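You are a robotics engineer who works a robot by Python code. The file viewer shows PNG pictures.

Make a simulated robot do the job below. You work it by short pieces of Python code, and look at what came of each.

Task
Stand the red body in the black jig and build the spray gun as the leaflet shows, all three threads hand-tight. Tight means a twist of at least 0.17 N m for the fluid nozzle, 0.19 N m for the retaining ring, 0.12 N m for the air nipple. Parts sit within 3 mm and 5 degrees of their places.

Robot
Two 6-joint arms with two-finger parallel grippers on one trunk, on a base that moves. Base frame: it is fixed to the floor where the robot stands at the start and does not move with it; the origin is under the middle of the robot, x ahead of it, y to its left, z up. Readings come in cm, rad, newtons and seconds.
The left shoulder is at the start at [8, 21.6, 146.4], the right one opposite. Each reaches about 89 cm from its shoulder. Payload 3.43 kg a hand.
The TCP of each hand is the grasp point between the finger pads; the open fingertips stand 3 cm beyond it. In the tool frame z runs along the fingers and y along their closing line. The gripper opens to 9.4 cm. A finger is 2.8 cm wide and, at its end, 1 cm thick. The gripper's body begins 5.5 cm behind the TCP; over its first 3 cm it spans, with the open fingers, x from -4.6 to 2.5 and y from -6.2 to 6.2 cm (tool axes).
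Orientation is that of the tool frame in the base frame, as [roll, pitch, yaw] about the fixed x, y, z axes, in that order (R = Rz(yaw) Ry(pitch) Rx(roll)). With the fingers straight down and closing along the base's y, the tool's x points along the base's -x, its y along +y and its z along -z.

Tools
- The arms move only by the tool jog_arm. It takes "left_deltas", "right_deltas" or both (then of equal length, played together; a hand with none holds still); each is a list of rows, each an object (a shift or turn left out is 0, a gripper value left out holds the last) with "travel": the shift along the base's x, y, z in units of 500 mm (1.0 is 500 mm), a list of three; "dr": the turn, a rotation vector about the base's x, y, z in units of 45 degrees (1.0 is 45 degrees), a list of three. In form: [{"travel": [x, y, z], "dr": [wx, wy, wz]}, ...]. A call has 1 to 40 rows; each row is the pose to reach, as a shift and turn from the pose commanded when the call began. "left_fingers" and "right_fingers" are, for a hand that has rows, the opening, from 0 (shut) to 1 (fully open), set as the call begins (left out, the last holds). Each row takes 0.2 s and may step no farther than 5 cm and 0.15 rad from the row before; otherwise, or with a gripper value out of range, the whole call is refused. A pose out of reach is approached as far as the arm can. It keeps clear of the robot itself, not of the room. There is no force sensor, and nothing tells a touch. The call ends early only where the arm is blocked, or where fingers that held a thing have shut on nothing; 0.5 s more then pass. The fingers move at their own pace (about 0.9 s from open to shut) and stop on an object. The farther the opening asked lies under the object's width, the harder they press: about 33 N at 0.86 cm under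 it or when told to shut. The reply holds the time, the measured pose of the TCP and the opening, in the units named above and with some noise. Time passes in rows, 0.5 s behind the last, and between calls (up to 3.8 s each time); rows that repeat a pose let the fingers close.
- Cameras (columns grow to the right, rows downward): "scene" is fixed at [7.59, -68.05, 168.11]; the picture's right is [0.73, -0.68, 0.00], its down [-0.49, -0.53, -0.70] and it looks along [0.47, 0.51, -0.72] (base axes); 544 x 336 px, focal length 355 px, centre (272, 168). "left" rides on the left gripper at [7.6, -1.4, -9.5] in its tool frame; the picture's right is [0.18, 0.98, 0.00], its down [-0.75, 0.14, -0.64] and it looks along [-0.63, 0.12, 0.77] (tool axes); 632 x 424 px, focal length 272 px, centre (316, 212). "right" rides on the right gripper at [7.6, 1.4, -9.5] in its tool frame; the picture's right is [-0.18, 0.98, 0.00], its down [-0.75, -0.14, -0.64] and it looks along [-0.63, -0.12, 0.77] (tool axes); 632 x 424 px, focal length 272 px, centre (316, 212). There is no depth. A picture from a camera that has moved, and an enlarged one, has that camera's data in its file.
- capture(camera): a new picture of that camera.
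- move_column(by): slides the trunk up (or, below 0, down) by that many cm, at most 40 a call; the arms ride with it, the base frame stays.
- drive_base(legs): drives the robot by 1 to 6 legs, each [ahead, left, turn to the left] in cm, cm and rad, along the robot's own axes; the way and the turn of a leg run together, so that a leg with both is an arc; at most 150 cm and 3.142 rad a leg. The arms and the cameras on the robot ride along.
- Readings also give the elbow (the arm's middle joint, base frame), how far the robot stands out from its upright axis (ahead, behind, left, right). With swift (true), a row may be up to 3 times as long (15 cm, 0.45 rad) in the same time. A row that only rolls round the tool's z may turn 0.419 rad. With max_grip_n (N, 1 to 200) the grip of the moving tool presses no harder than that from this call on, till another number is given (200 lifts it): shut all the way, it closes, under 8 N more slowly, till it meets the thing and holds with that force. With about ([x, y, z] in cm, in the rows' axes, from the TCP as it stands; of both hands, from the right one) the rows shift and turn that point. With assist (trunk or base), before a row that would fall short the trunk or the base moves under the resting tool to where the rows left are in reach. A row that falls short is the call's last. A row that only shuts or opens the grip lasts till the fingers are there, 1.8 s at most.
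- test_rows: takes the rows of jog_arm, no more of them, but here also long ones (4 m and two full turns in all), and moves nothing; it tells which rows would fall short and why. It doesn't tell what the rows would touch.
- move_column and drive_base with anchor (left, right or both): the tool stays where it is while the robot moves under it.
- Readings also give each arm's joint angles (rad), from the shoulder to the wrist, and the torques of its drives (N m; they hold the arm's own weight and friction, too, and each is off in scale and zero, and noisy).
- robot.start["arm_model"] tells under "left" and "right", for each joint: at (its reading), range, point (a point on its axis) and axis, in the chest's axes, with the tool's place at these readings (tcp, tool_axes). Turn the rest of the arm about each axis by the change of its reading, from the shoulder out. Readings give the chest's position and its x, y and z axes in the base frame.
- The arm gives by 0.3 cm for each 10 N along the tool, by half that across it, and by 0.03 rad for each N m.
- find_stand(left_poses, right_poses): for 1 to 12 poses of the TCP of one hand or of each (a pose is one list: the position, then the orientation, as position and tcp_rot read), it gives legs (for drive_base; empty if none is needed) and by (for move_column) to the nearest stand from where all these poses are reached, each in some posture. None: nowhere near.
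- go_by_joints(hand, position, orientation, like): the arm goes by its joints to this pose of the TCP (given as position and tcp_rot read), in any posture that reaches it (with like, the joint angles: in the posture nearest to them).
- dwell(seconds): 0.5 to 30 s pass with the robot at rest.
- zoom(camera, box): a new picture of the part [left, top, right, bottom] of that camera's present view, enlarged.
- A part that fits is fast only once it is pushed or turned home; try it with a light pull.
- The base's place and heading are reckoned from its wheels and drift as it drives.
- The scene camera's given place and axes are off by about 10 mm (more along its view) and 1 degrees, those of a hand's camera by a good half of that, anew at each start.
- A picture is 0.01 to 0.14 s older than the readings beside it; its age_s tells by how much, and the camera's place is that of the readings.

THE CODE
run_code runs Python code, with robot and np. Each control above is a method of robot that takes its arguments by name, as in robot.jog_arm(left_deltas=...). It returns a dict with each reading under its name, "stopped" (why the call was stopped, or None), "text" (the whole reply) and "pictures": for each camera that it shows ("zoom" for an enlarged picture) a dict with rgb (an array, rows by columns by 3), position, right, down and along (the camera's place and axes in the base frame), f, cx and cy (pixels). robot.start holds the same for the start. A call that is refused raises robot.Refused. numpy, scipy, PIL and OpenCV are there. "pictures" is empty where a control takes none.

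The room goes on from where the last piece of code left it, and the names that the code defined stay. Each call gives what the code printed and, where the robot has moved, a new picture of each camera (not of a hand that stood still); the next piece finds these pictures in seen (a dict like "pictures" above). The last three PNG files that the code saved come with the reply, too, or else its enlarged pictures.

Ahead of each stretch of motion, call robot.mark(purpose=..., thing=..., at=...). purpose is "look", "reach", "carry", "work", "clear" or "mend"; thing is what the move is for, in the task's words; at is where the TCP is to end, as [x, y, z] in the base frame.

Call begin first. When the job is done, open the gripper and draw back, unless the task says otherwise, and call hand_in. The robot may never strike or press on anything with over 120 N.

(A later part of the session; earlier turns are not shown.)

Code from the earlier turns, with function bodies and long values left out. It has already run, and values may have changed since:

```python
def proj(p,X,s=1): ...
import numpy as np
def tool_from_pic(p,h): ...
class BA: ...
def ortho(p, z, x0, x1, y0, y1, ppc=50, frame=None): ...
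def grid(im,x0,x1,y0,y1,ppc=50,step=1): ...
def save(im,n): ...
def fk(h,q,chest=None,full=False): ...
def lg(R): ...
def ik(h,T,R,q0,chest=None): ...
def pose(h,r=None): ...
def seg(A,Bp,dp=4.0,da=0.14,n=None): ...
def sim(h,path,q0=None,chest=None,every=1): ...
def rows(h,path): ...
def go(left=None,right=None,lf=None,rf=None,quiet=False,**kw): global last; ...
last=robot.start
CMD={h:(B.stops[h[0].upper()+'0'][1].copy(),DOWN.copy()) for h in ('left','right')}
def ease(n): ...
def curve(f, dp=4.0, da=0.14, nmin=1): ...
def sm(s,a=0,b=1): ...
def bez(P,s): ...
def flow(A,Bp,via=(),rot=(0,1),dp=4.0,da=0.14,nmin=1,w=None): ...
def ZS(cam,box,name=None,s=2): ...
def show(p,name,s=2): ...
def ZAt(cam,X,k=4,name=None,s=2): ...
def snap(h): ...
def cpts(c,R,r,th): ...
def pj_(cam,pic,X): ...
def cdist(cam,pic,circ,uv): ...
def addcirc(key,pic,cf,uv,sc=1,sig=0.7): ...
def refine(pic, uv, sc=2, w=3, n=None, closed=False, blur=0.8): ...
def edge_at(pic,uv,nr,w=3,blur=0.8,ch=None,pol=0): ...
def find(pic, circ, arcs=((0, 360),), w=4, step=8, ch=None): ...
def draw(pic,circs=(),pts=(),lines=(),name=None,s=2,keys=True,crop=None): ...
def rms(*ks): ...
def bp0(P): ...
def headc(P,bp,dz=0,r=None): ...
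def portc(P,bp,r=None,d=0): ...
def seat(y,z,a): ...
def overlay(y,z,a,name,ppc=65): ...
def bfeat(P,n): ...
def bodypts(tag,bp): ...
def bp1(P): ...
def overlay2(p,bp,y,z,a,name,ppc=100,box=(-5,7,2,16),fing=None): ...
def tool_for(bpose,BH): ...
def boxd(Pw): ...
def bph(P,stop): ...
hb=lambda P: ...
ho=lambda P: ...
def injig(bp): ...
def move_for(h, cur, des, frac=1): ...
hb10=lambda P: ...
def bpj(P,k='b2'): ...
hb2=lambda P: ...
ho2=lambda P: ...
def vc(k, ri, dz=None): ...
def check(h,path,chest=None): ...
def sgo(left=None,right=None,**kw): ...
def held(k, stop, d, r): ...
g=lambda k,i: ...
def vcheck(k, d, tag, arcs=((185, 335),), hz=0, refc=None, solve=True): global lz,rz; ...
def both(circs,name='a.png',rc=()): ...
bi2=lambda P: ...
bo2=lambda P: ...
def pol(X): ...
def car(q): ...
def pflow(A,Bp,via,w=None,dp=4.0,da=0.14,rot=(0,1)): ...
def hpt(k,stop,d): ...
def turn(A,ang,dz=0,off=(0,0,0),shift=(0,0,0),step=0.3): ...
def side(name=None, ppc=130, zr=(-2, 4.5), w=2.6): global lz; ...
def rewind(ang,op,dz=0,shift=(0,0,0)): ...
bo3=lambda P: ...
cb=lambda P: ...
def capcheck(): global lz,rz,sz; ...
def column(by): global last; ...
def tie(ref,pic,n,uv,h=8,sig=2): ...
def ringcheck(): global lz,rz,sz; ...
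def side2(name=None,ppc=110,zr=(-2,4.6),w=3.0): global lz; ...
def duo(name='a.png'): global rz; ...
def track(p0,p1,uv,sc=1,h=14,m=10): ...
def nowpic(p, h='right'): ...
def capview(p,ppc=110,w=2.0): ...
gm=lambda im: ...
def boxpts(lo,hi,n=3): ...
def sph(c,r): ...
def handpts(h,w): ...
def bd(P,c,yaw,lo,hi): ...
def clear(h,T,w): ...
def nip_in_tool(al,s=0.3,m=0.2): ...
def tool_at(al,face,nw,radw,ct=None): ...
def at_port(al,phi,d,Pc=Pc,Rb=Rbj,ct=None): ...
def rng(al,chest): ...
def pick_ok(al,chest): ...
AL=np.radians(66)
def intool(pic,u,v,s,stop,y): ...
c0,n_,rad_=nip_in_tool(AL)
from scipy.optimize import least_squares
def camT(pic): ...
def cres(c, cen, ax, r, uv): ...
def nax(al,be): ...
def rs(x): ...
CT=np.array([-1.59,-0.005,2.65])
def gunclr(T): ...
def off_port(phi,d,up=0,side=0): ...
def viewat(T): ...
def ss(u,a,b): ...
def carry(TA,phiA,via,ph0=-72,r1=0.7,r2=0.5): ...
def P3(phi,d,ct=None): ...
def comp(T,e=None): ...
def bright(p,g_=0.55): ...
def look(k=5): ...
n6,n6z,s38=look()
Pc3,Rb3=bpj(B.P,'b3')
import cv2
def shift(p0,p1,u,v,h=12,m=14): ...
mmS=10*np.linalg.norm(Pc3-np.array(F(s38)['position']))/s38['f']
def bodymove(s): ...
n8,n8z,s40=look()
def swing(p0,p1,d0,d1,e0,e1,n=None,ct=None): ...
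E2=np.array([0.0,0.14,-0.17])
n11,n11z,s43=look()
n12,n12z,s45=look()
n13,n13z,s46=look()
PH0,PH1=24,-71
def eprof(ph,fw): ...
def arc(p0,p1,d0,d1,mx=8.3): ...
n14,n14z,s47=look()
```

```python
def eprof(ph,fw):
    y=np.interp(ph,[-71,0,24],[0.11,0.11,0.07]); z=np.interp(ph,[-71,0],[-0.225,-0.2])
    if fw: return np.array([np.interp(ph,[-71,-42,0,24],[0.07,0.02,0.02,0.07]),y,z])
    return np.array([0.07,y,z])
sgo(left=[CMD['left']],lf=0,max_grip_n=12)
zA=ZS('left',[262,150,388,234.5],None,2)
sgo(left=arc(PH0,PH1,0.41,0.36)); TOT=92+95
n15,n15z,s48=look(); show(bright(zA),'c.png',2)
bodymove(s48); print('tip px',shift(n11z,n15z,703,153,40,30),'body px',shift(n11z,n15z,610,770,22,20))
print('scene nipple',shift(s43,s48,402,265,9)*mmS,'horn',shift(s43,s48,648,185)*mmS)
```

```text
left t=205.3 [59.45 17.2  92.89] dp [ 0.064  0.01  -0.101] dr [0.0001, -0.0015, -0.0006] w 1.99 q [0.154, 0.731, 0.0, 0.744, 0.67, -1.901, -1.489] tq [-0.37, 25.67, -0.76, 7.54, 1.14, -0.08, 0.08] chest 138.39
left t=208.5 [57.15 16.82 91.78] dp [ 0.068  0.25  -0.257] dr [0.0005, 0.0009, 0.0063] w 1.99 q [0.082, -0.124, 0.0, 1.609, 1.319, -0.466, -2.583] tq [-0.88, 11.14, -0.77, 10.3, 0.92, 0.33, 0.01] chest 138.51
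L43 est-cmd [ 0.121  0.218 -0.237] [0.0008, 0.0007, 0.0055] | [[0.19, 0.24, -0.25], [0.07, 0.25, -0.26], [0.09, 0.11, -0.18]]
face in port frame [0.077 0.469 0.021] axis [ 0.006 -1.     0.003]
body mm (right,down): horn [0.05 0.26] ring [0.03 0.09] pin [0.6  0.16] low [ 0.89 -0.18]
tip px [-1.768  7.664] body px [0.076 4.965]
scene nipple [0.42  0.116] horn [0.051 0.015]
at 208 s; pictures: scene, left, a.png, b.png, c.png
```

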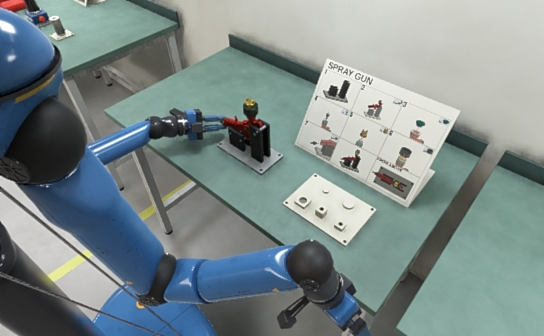

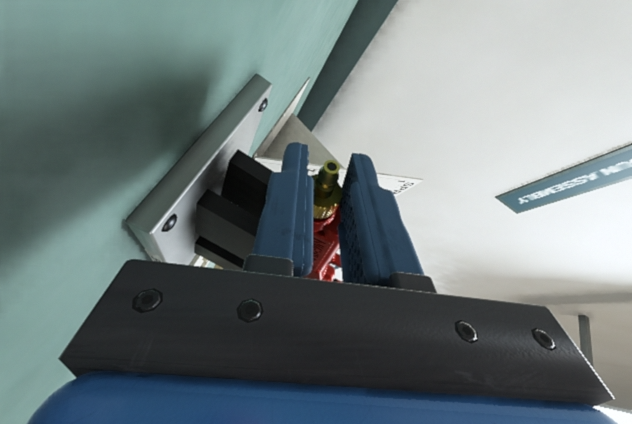

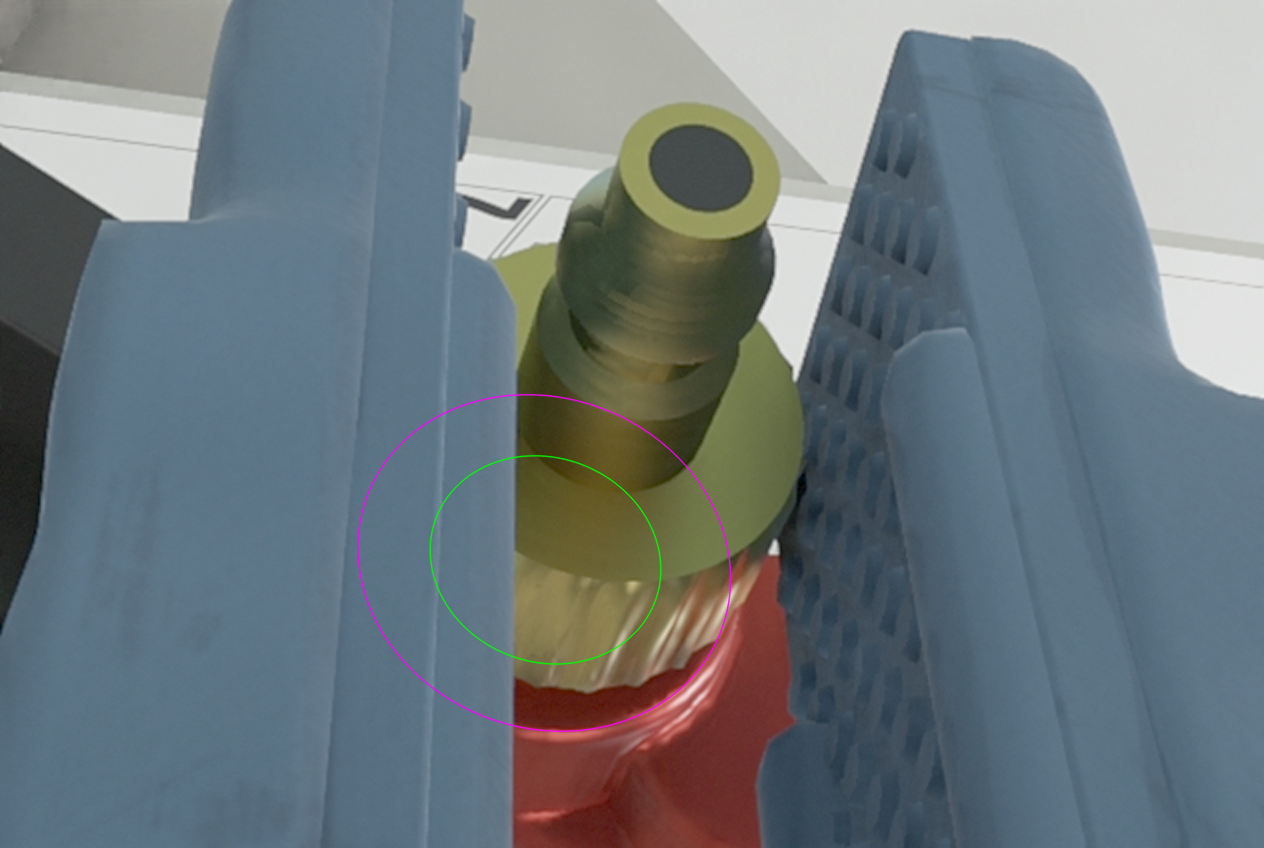

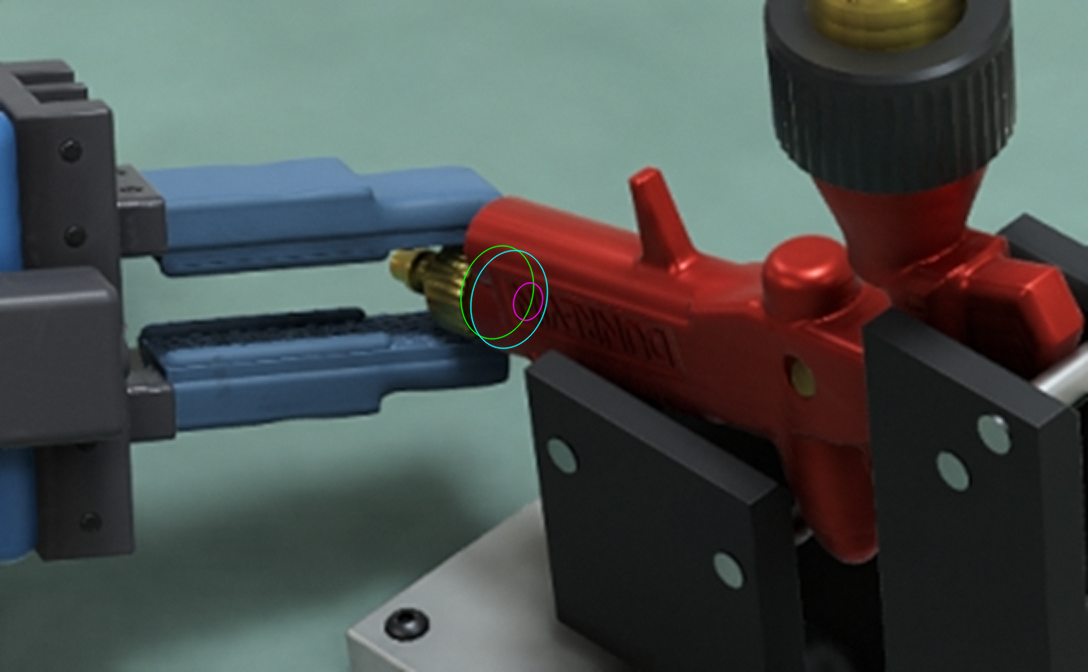

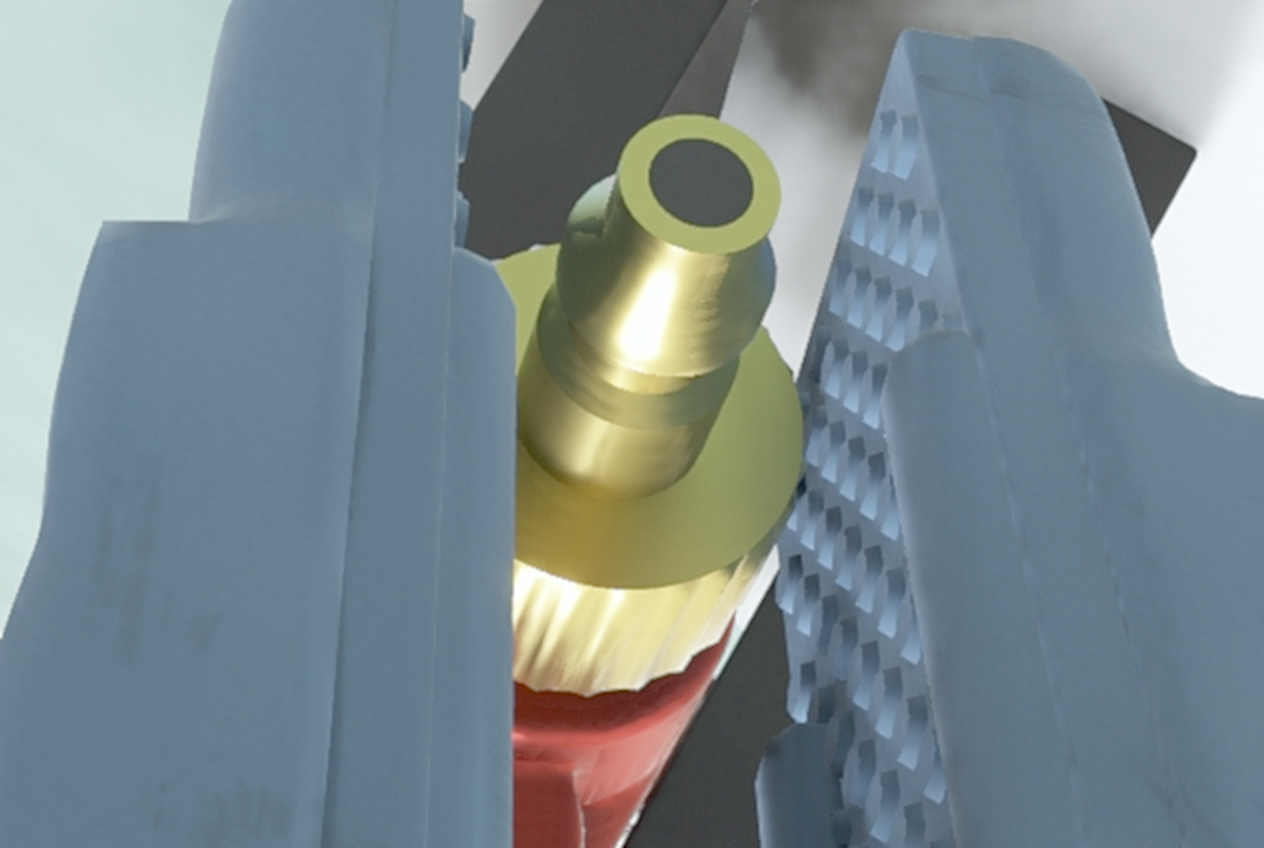

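```python
from PIL import Image
LOG=[]
def zl(): return ZS('left',[262,150,388,234.5],None,2)
def zs(): return ZS('scene',[195,105,263,147],None,2)
DH=0.36
def stroke(d,end=PH1,grip=12):
    global DH,TOT
    t0=last['clock']; sgo(left=[CMD['left']]+arc(PH1,PH0,DH+0.03,d),lf=2.8,quiet=True); t1=last['clock']; assert not last['stopped'],last['stopped']
    a=zl(); sa=zs(); ea=np.array(last['left_position'])-CMD['left'][0]; off=shift(n6z,a,700,153,40,34); bodymove(sa)
    assert np.all(np.abs(off)<28),off
    sgo(left=[CMD['left']]+arc(PH0,end,d,d-0.03),lf=0,max_grip_n=grip,quiet=True); assert not last['stopped'],last['stopped']
    DH=d-0.03; TOT+=PH0-end; b=zl(); sb=zs(); bodymove(sb)
    print('TOT',TOT,'t',round(t1-t0,1),round(last['clock']-t1,1),'open off',off,ea,'| end',np.array(last['left_position'])-CMD['left'][0],last['left_grip_width'],last['left_joint torques'],'nip mm',shift(s43,sb,402,265,9)*mmS)
    LOG.append((TOT,a,b,sa,sb))
def sheet(ps,name,box=(190,100,440,400),z=1.6):
    ims=[Image.fromarray(bright(p)['rgb']).crop(box).resize((int((box[2]-box[0])*z),int((box[3]-box[1])*z)),Image.LANCZOS) for p in ps]
    w,h=ims[0].size; nc=min(4,len(ims)); o=Image.new('RGB',(w*nc,h*((len(ims)+nc-1)//nc)))
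    for i,m in enumerate(ims): o.paste(m,(i%nc*w,i//nc*h))
    o.save(name)
stroke(0.43)
sheet([n14z,n15z,LOG[-1][1],LOG[-1][2]],'a.png'); show(LOG[-1][4],'b.png',2)
```

```text
body mm (right,down): horn [-0.2   0.21] ring [-0.09 -0.08] pin [ 0.04 -0.  ] low [ 0.45 -0.19]
body mm (right,down): horn [-0.08  0.08] ring [-0.01  0.04] pin [0.36 0.23] low [ 0.18 -0.19]
TOT 282 t 4.0 4.4 open off [ 9.311 -1.705] [ 0.029  0.193 -0.001] | end [-0.218  0.102 -0.067] 2.01 [-0.44, 13.42, -0.83, 11.49, 1.08, 0.88, 0.02] nip mm [ 0.27  -0.159]
at 217 s; pictures: scene, a.png, b.png
```

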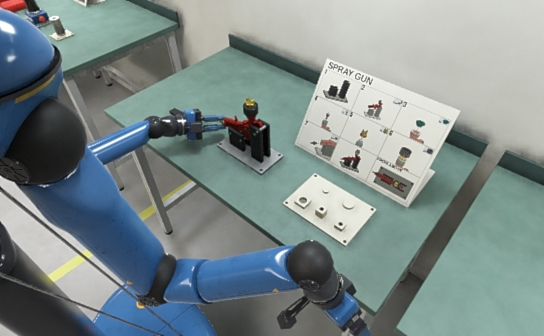

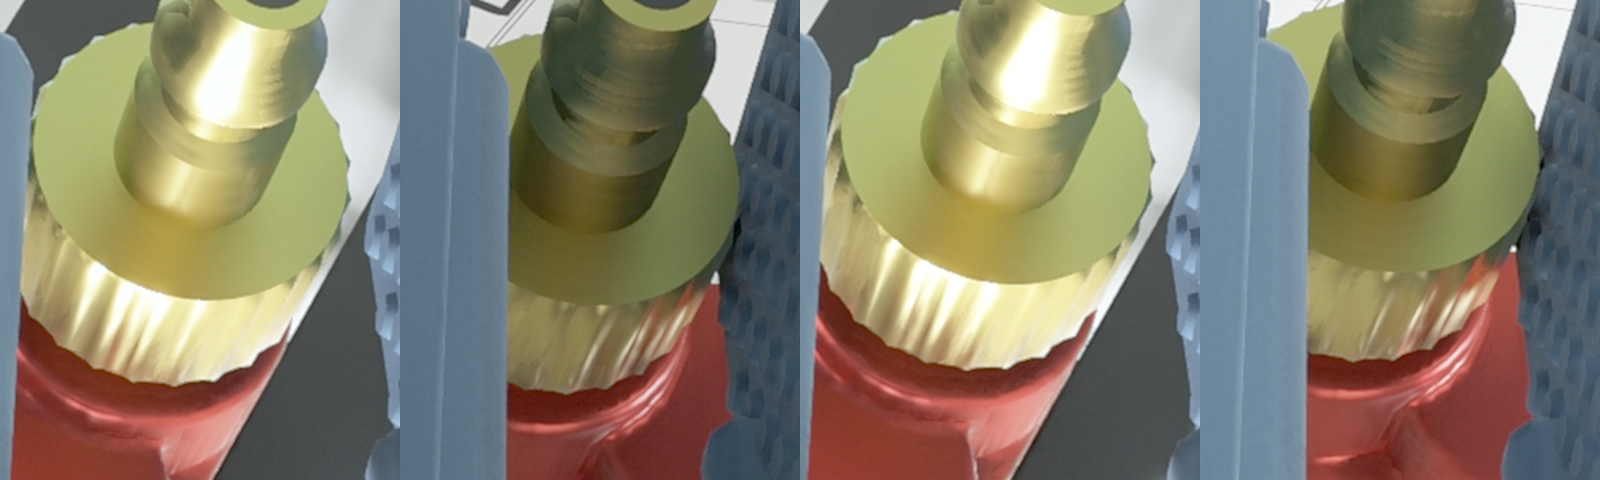

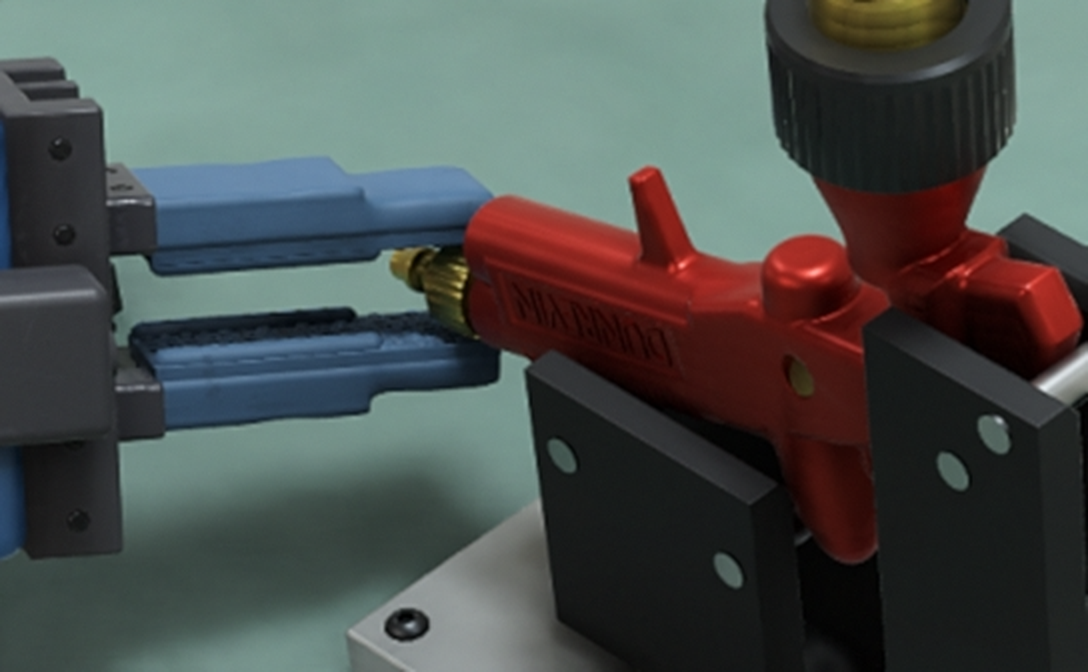

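```python
cZ=camT(n14z)
from scipy.ndimage import map_coordinates
def edges(pic,cen,ax,r,angs,w=5):
    e1=np.cross([0,1,0],ax); e1/=np.linalg.norm(e1); e2=np.cross(ax,e1); im=cv2.GaussianBlur(pic['rgb'].astype(np.float32)**0.7,(0,0),0.8); out=[]
    for a in np.radians(angs):
        e=e1*np.cos(a)+e2*np.sin(a); p=proj(cZ,cen+e*r)[0]; tg=proj(cZ,cen+e*r+1e-3*np.cross(ax,e))[0]-p; tg/=np.linalg.norm(tg); nn=np.array([tg[1],-tg[0]])
        s=np.arange(-w,w+.01,0.125); P=p+s[:,None]*nn; v=np.stack([map_coordinates(im[...,k],[P[:,1],P[:,0]],order=3,prefilter=False) for k in range(3)],1)
        gq=np.linalg.norm(np.gradient(v,axis=0),axis=1); out.append(P[gq.argmax()])
    return np.array(out)
def fitnip(pic,opened=True):
    o=shift(n6z,pic,700,153,40,34); f=CT+(np.array(cZ['right'])*o[0]+np.array(cZ['down'])*o[1])*12.5/cZ['f']; x=np.r_[f,AL,0]
    A=list(range(60,215,8))+([222,230,238,246,300,310,320,330,340] if opened else [])
    for w in(7,3):
        a=nax(*x[3:]); ub=edges(pic,x[:3]-a*3.2,a,0.235,range(0,360,15),w); uc=edges(pic,x[:3]-a*1.2,a,1.005,A,w)
        so=least_squares(lambda x:np.r_[cres(cZ,x[:3]-nax(*x[3:])*3.2,nax(*x[3:]),0.235,ub),cres(cZ,x[:3]-nax(*x[3:])*1.2,nax(*x[3:]),1.005,uc),(x[:3]-CT)@n_/0.2],x,loss='soft_l1',f_scale=0.5); x=so.x
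    return x,np.median(np.abs(so.fun))
x14,e=fitnip(n14z); print(x14,e)
def featray(uv): return cZ['position'],np.array(cZ['along'])+(uv[0]-cZ['cx'])/cZ['f']*np.array(cZ['right'])+(uv[1]-cZ['cy'])/cZ['f']*np.array(cZ['down'])
FU=np.array([560,750])/2
def rho(x,uv,g_):
    a=nax(*x[3:]); o,d=featray(uv); c=x[:3]+a*g_; X=o+d*((c-o)@a)/(d@a); return np.linalg.norm(X-c)
RHO=rho(x14,FU,0.44+0.4)
from scipy.optimize import brentq
def gap(pic):
    x,e=fitnip(pic); uv=FU+shift(n14z,pic,560,750,17,30)
    return brentq(lambda g_:rho(x,uv,g_+0.4)-RHO,-1,2),np.round([(x[:3]-CT)@n_,x[1],(x[:3]-CT)@rad_],2),np.degrees(x[3:]).round(1)
print(gap(n14z),gap(LOG[-1][1]))
CTG=CT-rad_*0.1
def P3(phi,d,ct=None): return at_port(AL,np.radians(phi),d,Pc3,Rb3,CTG if ct is None else ct)
for d in(0.39,0.36,0.33):
    stroke(d); print('gap before',gap(LOG[-1][1]))
sheet([l[1] for l in LOG[-4:]]+[l[2] for l in LOG[-4:]],'a.png'); show(LOG[-1][4],'b.png',2)
```

```text
[-1.548  0.01   2.623  1.143 -0.01 ] 0.08858130405252582
(0.44053487698055643, array([-0.05,  0.01, -0.01]), array([65.5, -0.5])) (0.4048953732159445, array([0.07, 0.06, 0.17]), array([65.6, -0.4]))
body mm (right,down): horn [-0.18  0.18] ring [-0.1  -0.08] pin [-0.04  0.06] low [ 0.28 -0.14]
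body mm (right,down): horn [ 0.15 -0.2 ] ring [0.01 0.36] pin [0.56 0.06] low [ 0.41 -0.33]
TOT 377 t 3.6 4.4 open off [-0.625 -2.407] [ 0.253  0.049 -0.042] | end [-0.117  0.157 -0.095] 2.0 [-0.51, 13.38, -0.83, 10.87, 1.04, 0.81, 0.04] nip mm [ 0.703 -0.357]
gap before (0.35671901636278996, array([-0.07, -0.04,  0.06]), array([65.4, -0.3]))
body mm (right,down): horn [-0.26  0.03] ring [-0.37  0.44] pin [-0.03  0.07] low [ 0.41 -0.22]
body mm (right,down): horn [-0.15  0.2 ] ring [-0.09 -0.06] pin [0.37 0.25] low [ 0.3  -0.14]
TOT 472 t 4.4 4.3 open off [ 3.726 14.553] [ 0.059  0.138 -0.13 ] | end [ 0.019  0.126 -0.183] 2.0 [0.24, 12.04, -0.72, 9.4, 0.66, 0.88, -0.02] nip mm [1.017 0.206]
gap before (0.3256154478012376, array([-0.01,  0.01, -0.09]), array([65.8, -0.4]))
body mm (right,down): horn [-0.16  0.15] ring [-0.09 -0.07] pin [-0.02  0.06] low [ 0.31 -0.15]
body mm (right,down): horn [-0.15  0.31] ring [-0.37  0.46] pin [0.39 0.26] low [ 0.39 -0.23]
TOT 567 t 4.1 4.3 open off [ 1.917 21.935] [ 0.006  0.207 -0.187] | end [-0.044  0.255 -0.19 ] 2.01 [-0.51, 9.96, -0.82, 8.87, 0.57, 0.5, -0.05] nip mm [0.957 0.163]
gap before (0.2949353447599844, array([ 0.12,  0.  , -0.06]), array([65.6, -0.7]))
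Traceback (most recent call last):
  File "code117", line 32, in <module>
    sheet([l[1] for l in LOG[-4:]]+[l[2] for l in LOG[-4:]],'a.png'); show(LOG[-1][4],'b.png',2)
    ~~~~~^^^^^^^^^^^^^^^^^^^^^^^^^^^^^^^^^^^^^^^^^^^^^^^^^^^^^^^^^^^
  File "code116", line 16, in sheet
    ims=[Image.fromarray(bright(p)['rgb']).crop(box).resize((int((box[2]-box[0])*z),int((box[3]-box[1])*z)),Image.LANCZOS) for p in ps]
                         ~~~~~~^^^
  File "code105", line 10, in bright
    q=dict(p); q['rgb']=((p['rgb']/255.)**g_*255).astype(np.uint8); return q
ValueError: dictionary update sequence element #0 has length 3; 2 is required
at 242 s; pictures: scene, 490_zoom.png, 492_zoom.png, 493_zoom.png
```

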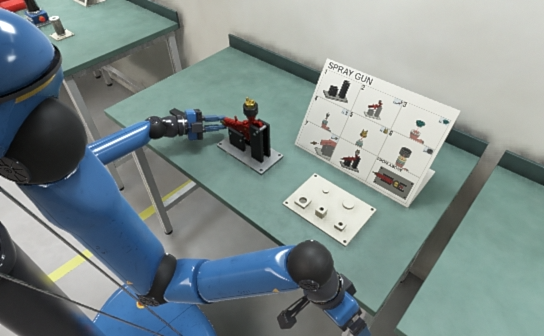

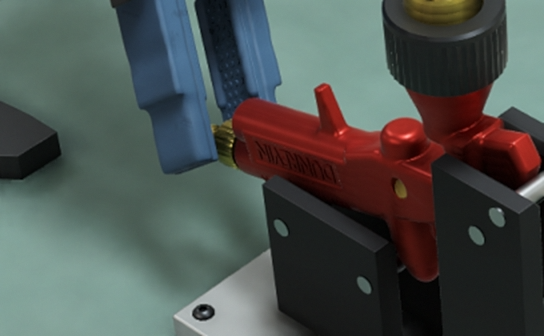

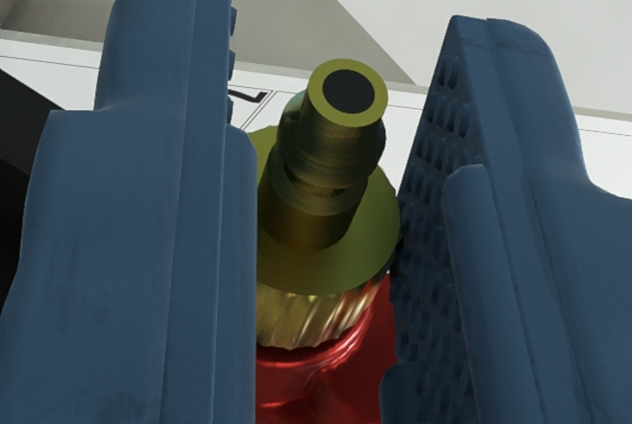

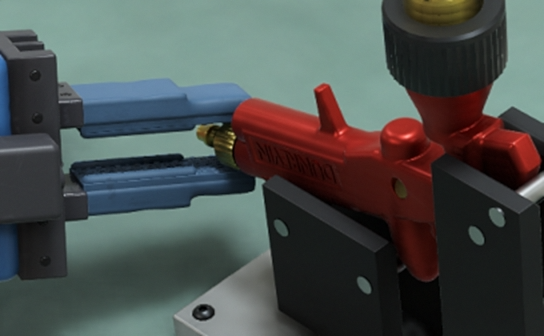

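```python
SL=[l for l in LOG if isinstance(l,tuple) and len(l)==5 and isinstance(l[1],dict)]; print(len(SL))
def fitnip(pic,opened=True):
    o=shift(n6z,pic,700,153,40,50); f=CT+(np.array(cZ['right'])*o[0]+np.array(cZ['down'])*o[1])*12.5/cZ['f']; x=np.r_[f,AL,0]
    A=list(range(60,215,8))+([222,230,238,246,300,310,320,330,340] if opened else [])
    for w in(7,3):
        a=nax(*x[3:]); ub=edges(pic,x[:3]-a*3.2,a,0.235,range(0,360,15),w); uc=edges(pic,x[:3]-a*1.2,a,1.005,A,w)
        so=least_squares(lambda x:np.r_[cres(cZ,x[:3]-nax(*x[3:])*3.2,nax(*x[3:]),0.235,ub),cres(cZ,x[:3]-nax(*x[3:])*1.2,nax(*x[3:]),1.005,uc),(x[:3]-CT)@n_/0.2],x,loss='soft_l1',f_scale=0.5); x=so.x
    return x,np.median(np.abs(so.fun))
PH=PH1
def back(d,to=PH0):
    global DH,PH,zo,so_
    sgo(left=[CMD['left']]+arc(PH,to,DH+0.03,d),lf=2.8,quiet=True); assert not last['stopped'],last['stopped']
    DH=d; PH=to; zo=zl(); so_=zs(); bodymove(so_)
    if to==PH0: G=gap(zo); print('TOT',TOT,'gap',G); assert np.all(np.abs(G[1])<0.33),G
def fwd(end=PH1,grip=12):
    global DH,PH,TOT
    sgo(left=[CMD['left']]+arc(PH,end,DH,DH-0.03*(PH-end)/95),lf=0,max_grip_n=grip,quiet=True); assert not last['stopped'],last['stopped']
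    DH-=0.03*(PH-end)/95; TOT+=PH-end; PH=end; b=zl(); sb=zs(); bodymove(sb)
    print('  end',TOT,np.array(last['left_position'])-CMD['left'][0],last['left_grip_width'],last['left_joint torques'],'nip mm',shift(s43,sb,402,265,9)*mmS)
    SL.append((TOT,zo,b,so_,sb))
for d in(0.29,0.26,0.24,0.23):
    back(d); fwd()
sheet([l[1] for l in SL[-4:]]+[l[2] for l in SL[-4:]],'a.png'); show(SL[-1][4],'b.png',2)
```

```text
4
body mm (right,down): horn [-0.22 -0.02] ring [-0.38  0.43] pin [0.   0.05] low [ 0.46 -0.24]
TOT 567 gap (0.24662394341107655, array([-0.02,  0.06, -0.09]), array([65.7, -0.5]))
body mm (right,down): horn [-0.11  0.24] ring [-0.09 -0.07] pin [0.34 0.23] low [ 0.38 -0.21]
  end 662 [ 0.002  0.114 -0.05 ] 1.97 [0.22, 11.81, -0.79, 9.75, 0.68, 0.71, 0.01] nip mm [1.456 0.213]
body mm (right,down): horn [-0.19  0.19] ring [-0.35  0.45] pin [0.   0.04] low [ 0.43 -0.2 ]
TOT 662 gap (0.20199141016658817, array([ 0.03, -0.01, -0.07]), array([65.6, -0.7]))
body mm (right,down): horn [-0.06  0.28] ring [-0.07 -0.04] pin [0.45 0.19] low [ 0.55 -0.23]
  end 757 [ 0.058  0.173 -0.278] 2.0 [-0.58, 9.67, -0.81, 9.19, 0.71, 0.53, 0.06] nip mm [1.687 0.42 ]
body mm (right,down): horn [-0.19  0.19] ring [-0.35  0.46] pin [0.   0.04] low [ 0.39 -0.18]
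TOT 757 gap (0.1744796269651666, array([ 0.08,  0.03, -0.09]), array([65.5, -0.7]))
body mm (right,down): horn [-0.15  0.32] ring [-0.37  0.46] pin [0.43 0.26] low [ 0.5  -0.26]
  end 852 [ 0.186  0.052 -0.173] 2.0 [-0.07, 10.74, -0.78, 10.71, 0.76, 0.5, 0.12] nip mm [1.907 0.501]
body mm (right,down): horn [-0.13  0.23] ring [-0.37  0.44] pin [0.02 0.06] low [ 0.45 -0.24]
TOT 852 gap (0.12532435813026918, array([ 0.2 , -0.05, -0.03]), array([65.7, -0.5]))
body mm (right,down): horn [-0.09 -0.14] ring [-0.11  0.24] pin [0.33 0.06] low [ 0.33 -0.51]
  end 947 [ 0.005 -0.018 -0.135] 1.99 [-0.53, 11.94, -0.76, 10.56, 0.75, 0.4, 0.05] nip mm [ 1.762 -0.198]
at 274 s; pictures: scene, a.png, b.png
```

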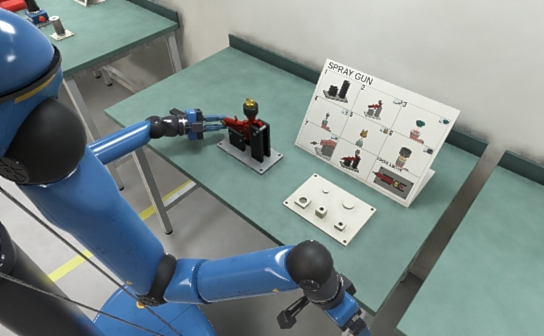

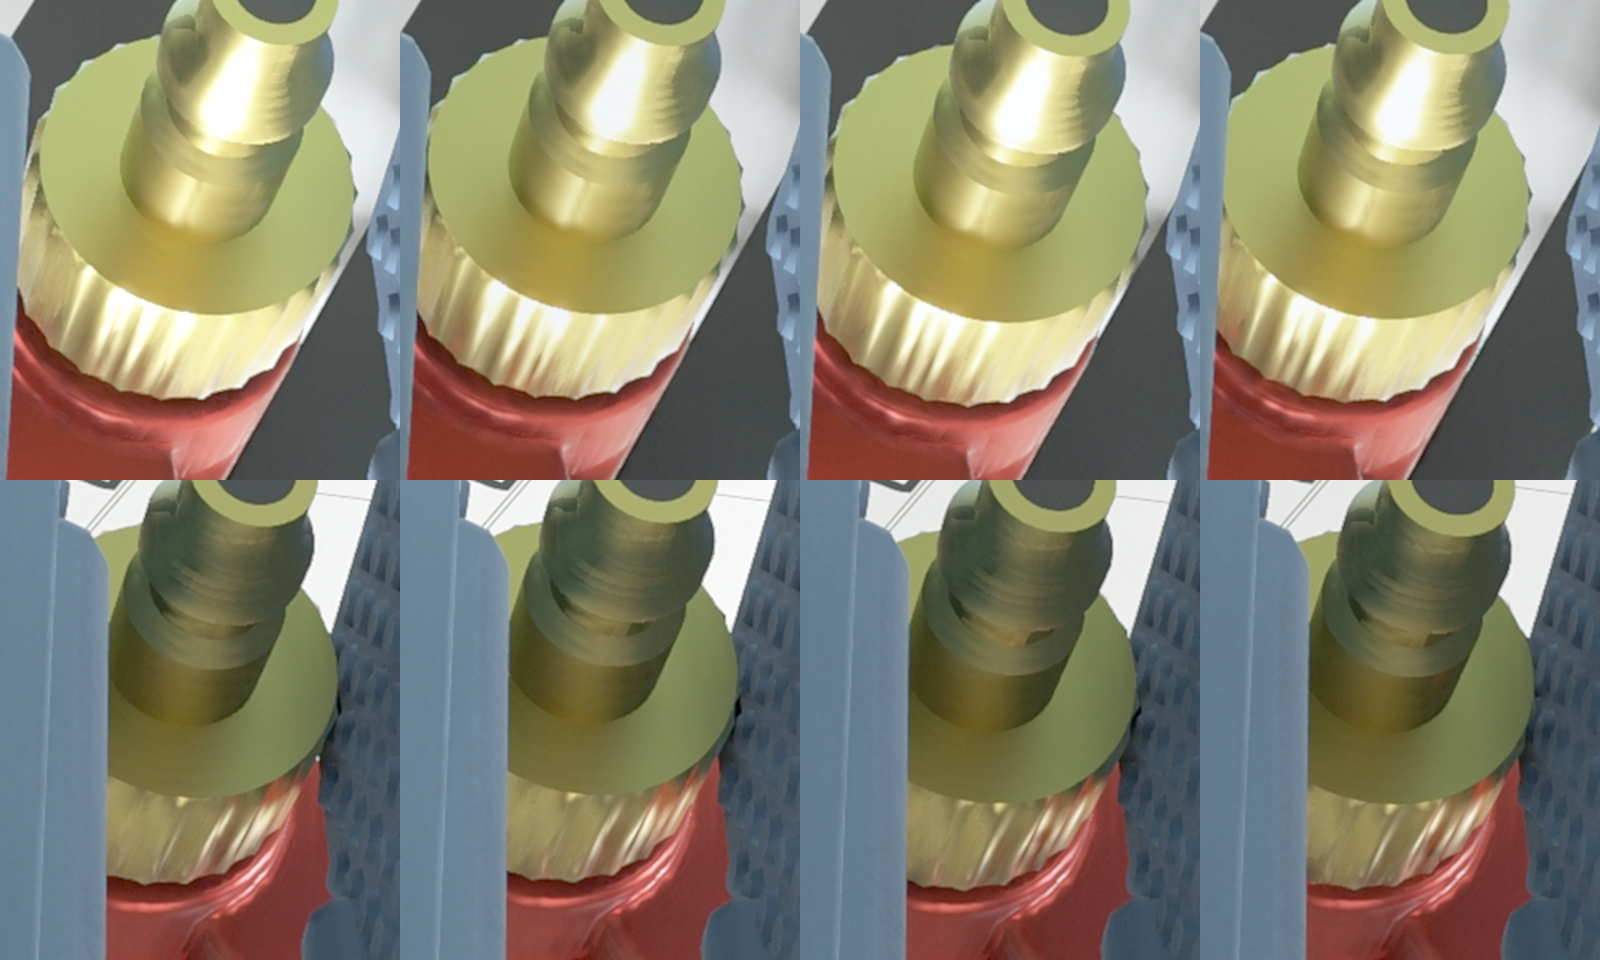

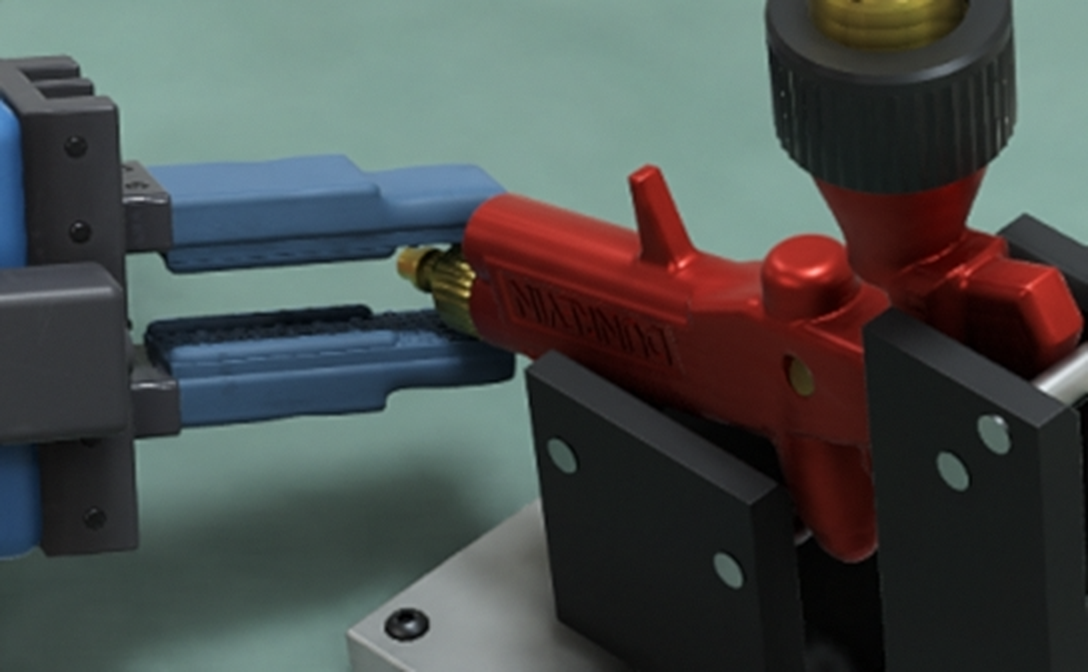

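```python
def knurl(pic,opened=False,N=24,plot=None):
    x,e=fitnip(pic,opened); a=nax(*x[3:]); e1=np.cross([0,1,0],a); e1/=np.linalg.norm(e1); e2=np.cross(a,e1)
    im=np.log(cv2.GaussianBlur(pic['rgb'].astype(np.float32),(0,0),0.6)+8); im=im[...,1]-im[...,0]*0.5
    A=np.radians(np.arange(135,235 if opened else 200,0.5)); rr=np.arange(0.9,1.14,0.002); out=[]
    for an in A:
        P=proj(cZ,x[:3]+np.outer(rr,e1*np.cos(an)+e2*np.sin(an))); v=map_coordinates(im,[P[:,1],P[:,0]],order=3,prefilter=False); out.append(rr[np.gradient(v).argmin()])
    out=np.array(out); res={}
    for n in np.atleast_1d(N):
        M=np.c_[np.cos(n*(A-np.pi)),np.sin(n*(A-np.pi)),np.ones_like(A),A-3,(A-3)**2]; c=least_squares(lambda c:M@c-out,np.linalg.lstsq(M,out,rcond=None)[0],loss='soft_l1',f_scale=0.005).x
        res[int(n)]=(round(float(np.degrees(np.arctan2(c[1],c[0])/n)),2),round(float(np.hypot(*c[:2])),4))
    return res
print(knurl(n14z,True,[20,22,23,24,25,26,28]))
for l in SL: print(l[0],knurl(l[1],True),knurl(l[2]))
back(0.19); fwd(); print(knurl(SL[-1][1],True),knurl(SL[-1][2]))
back(0.16); print(knurl(zo,True))
show(bright(zo),'a.png',2); show(so_,'b.png',2)
```

```text
{20: (-4.43, 0.0009), 22: (4.35, 0.0072), 23: (4.38, 0.0103), 24: (4.37, 0.0115), 25: (4.24, 0.0093), 26: (4.08, 0.0055), 28: (-1.8, 0.0029)}
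282 {24: (-5.53, 0.0113)} {24: (-5.36, 0.0116)}
377 {24: (0.37, 0.0113)} {24: (-2.73, 0.0121)}
Traceback (most recent call last):
  File "code119", line 13, in <module>
    for l in SL: print(l[0],knurl(l[1],True),knurl(l[2]))
                                             ~~~~~^^^^^^
  File "code119", line 2, in knurl
    x,e=fitnip(pic,opened); a=nax(*x[3:]); e1=np.cross([0,1,0],a); e1/=np.linalg.norm(e1); e2=np.cross(a,e1)
        ~~~~~~^^^^^^^^^^^^
  File "code118", line 7, in fitnip
    so=least_squares(lambda x:np.r_[cres(cZ,x[:3]-nax(*x[3:])*3.2,nax(*x[3:]),0.235,ub),cres(cZ,x[:3]-nax(*x[3:])*1.2,nax(*x[3:]),1.005,uc),(x[:3]-CT)@n_/0.2],x,loss='soft_l1',f_scale=0.5); x=so.x
ValueError: Initial guess is outside of provided bounds
at 274 s; pictures: none, as the robot has not moved
```

```python
def fitnip(pic,opened=True):
    o=shift(n6z,pic,700,153,28,50); f=CT+(np.array(cZ['right'])*o[0]+np.array(cZ['down'])*o[1])*12.5/cZ['f']; x=np.r_[f,AL,0]
    A=list(range(60,200,8))+([206,214,222,230,238,246,300,310,320,330,340] if opened else [])
    for w in(7,3):
        a=nax(*x[3:]); ub=edges(pic,x[:3]-a*3.2,a,0.235,range(0,360,15),w); uc=edges(pic,x[:3]-a*1.2,a,1.005,A,w)
        so=least_squares(lambda x:np.r_[cres(cZ,x[:3]-nax(*x[3:])*3.2,nax(*x[3:]),0.235,ub),cres(cZ,x[:3]-nax(*x[3:])*1.2,nax(*x[3:]),1.005,uc),(x[:3]-CT)@n_/0.2],x,loss='soft_l1',f_scale=0.5); x=so.x
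    return x,np.median(np.abs(so.fun))
print(knurl(n8z),knurl(n11z),knurl(n13z,True),knurl(n14z,True),knurl(zA),knurl(n15z))
for l in SL: print(l[0],knurl(l[1],True),knurl(l[2]))
```

```text
{24: (0.05, 0.0122)} {24: (-0.45, 0.0122)} {24: (0.21, 0.0105)} {24: (4.4, 0.0115)} {24: (4.5, 0.0132)} {24: (4.19, 0.0115)}
282 {24: (-5.52, 0.0113)} {24: (-5.4, 0.0119)}
377 {24: (0.37, 0.0115)} {24: (-2.81, 0.012)}
472 {24: (2.52, 0.0109)} {24: (0.63, 0.0126)}
567 {24: (7.0, 0.0118)} {24: (5.94, 0.0142)}
662 {24: (-3.68, 0.011)} {24: (-3.43, 0.0117)}
757 {24: (1.49, 0.0118)} {24: (0.67, 0.0115)}
852 {24: (6.25, 0.0116)} {24: (4.02, 0.0119)}
947 {24: (-5.6, 0.0103)} {24: (6.9, 0.0107)}
at 274 s; pictures: none, as the robot has not moved
```

```python
back(0.19); fwd(); print(knurl(SL[-1][1],True),knurl(SL[-1][2]))
back(0.16); print(knurl(zo,True))
show(bright(zo),'a.png',2); show(so_,'b.png',2)
```

```text
body mm (right,down): horn [-0.23 -0.01] ring [-0.34  0.48] pin [-0.04  0.07] low [ 0.4  -0.19]
TOT 947 gap (0.08652899907411196, array([ 0.05,  0.01, -0.09]), array([65.5, -0.2]))
body mm (right,down): horn [-0.3   0.11] ring [-0.38  0.43] pin [0.45 0.23] low [ 0.44 -0.26]
  end 1042 [ 0.12   0.13  -0.235] 1.98 [-1.27, 8.4, -0.72, 8.69, 0.48, 0.12, 0.07] nip mm [2.177 0.735]
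{24: (-2.38, 0.0112)} {24: (-4.68, 0.0112)}
body mm (right,down): horn [-0.38  0.15] ring [-0.39  0.39] pin [0.08 0.06] low [ 0.46 -0.28]
TOT 1042 gap (0.04918660891132769, array([ 0.03, -0.04, -0.17]), array([65.7, -0.1]))
{24: (0.75, 0.0119)}
at 287 s; pictures: scene, left, a.png, b.png
```

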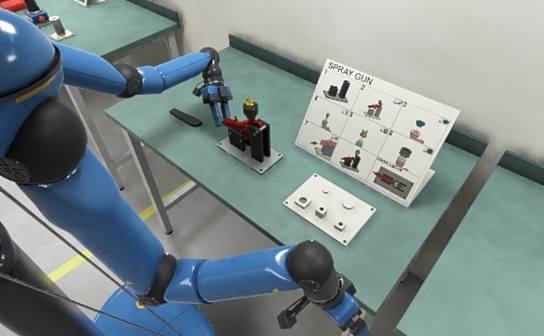

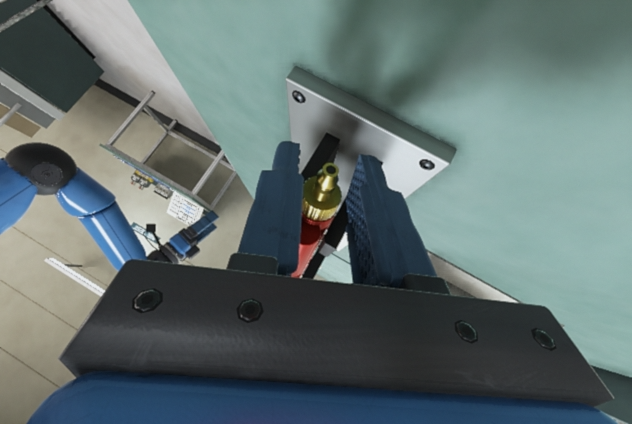

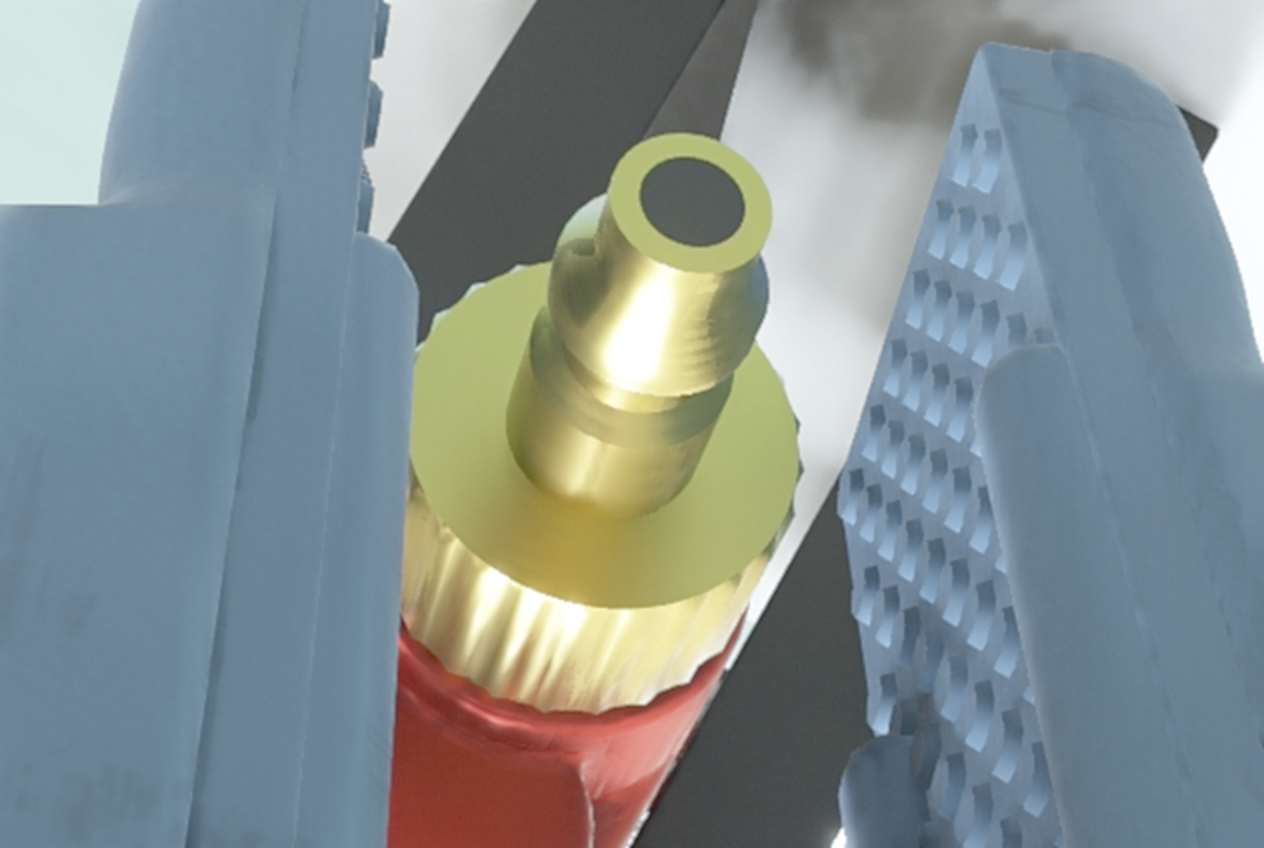

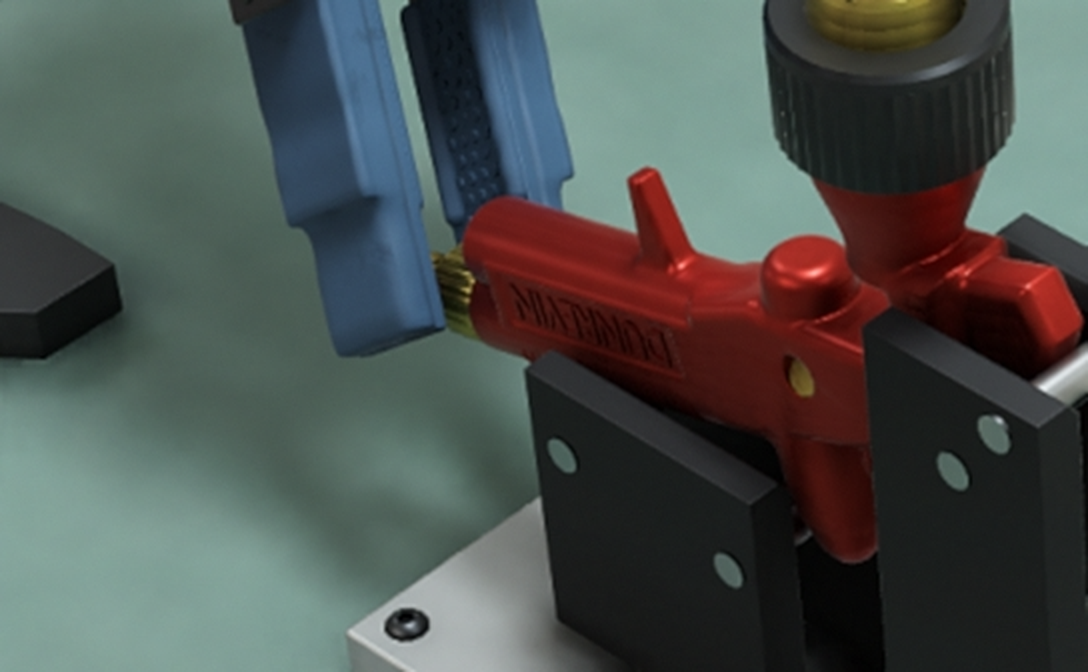

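```python
def meas(n=5):
    z=zl(); s=zs(); T=[];D=[]
    for i in range(n):
        r=robot.capture(camera='left'); T.append(r.get('left_joint torques',last['left_joint torques'])); D.append(lg(tool_from_pic(r['pictures']['left'],'left')[1]@CMD['left'][1].T)@(-Rb3[:,1]))
    x,e=fitnip(z,False)
    print('PH',PH,'knurl',knurl(z)[24],'in hand',np.round([(x[:3]-CT)@n_,x[1],(x[:3]-CT)@rad_],2),'tq',np.mean(T,0).round(2),'twist err',round(float(np.mean(D)),4),'w',last['left_grip_width']); bodymove(s)
    return z,s
def turn(to,n=None):
    global PH,TOT,DH
    d1=DH-0.03*(PH-to)/95
    p=arc(PH,to,DH,d1) if n is None else [comp(P3(PH+(to-PH)*u,d1),eprof(PH+(to-PH)*u,True)) for u in np.arange(1,n+1)/n]
    sgo(left=p,quiet=True); assert not last['stopped'],last['stopped']; TOT+=PH-to; PH=to; DH=d1
sgo(left=[CMD['left']],lf=0,max_grip_n=28)
m0=meas()
turn(-8); m1=meas()
sheet([zo,m0[0],m1[0]],'a.png'); show(m1[1],'b.png',2)
```

```text
left t=288.4 [59.48 16.93 92.73] dp [ 0.057  0.01  -0.249] dr [-0.0006, -0.0026, -0.001] w 1.96 q [0.147, 0.73, 0.0, 0.749, 0.674, -1.897, -1.485] tq [-0.43, 25.45, -0.84, 7.79, 1.12, -0.06, 0.07] chest 138.47
PH 24 knurl (0.93, 0.0144) in hand [ 0.08 -0.01 -0.19] tq [-0.43 25.45 -0.84  7.79  1.12 -0.06  0.07] twist err 0.0021 w 1.96
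body mm (right,down): horn [-0.19  0.19] ring [-0.08 -0.07] pin [ 0.04 -0.01] low [ 0.46 -0.2 ]
PH -8 knurl (0.63, 0.0147) in hand [ 0.06 -0.02 -0.2 ] tq [ 0.08 19.83 -0.86  9.71  1.41  0.88 -0.02] twist err -0.0059 w 1.96
body mm (right,down): horn [-0.75  0.03] ring [-0.85  0.78] pin [0.24 0.01] low [ 1.19 -1.24]
at 290 s; pictures: scene, left, a.png, b.png
```

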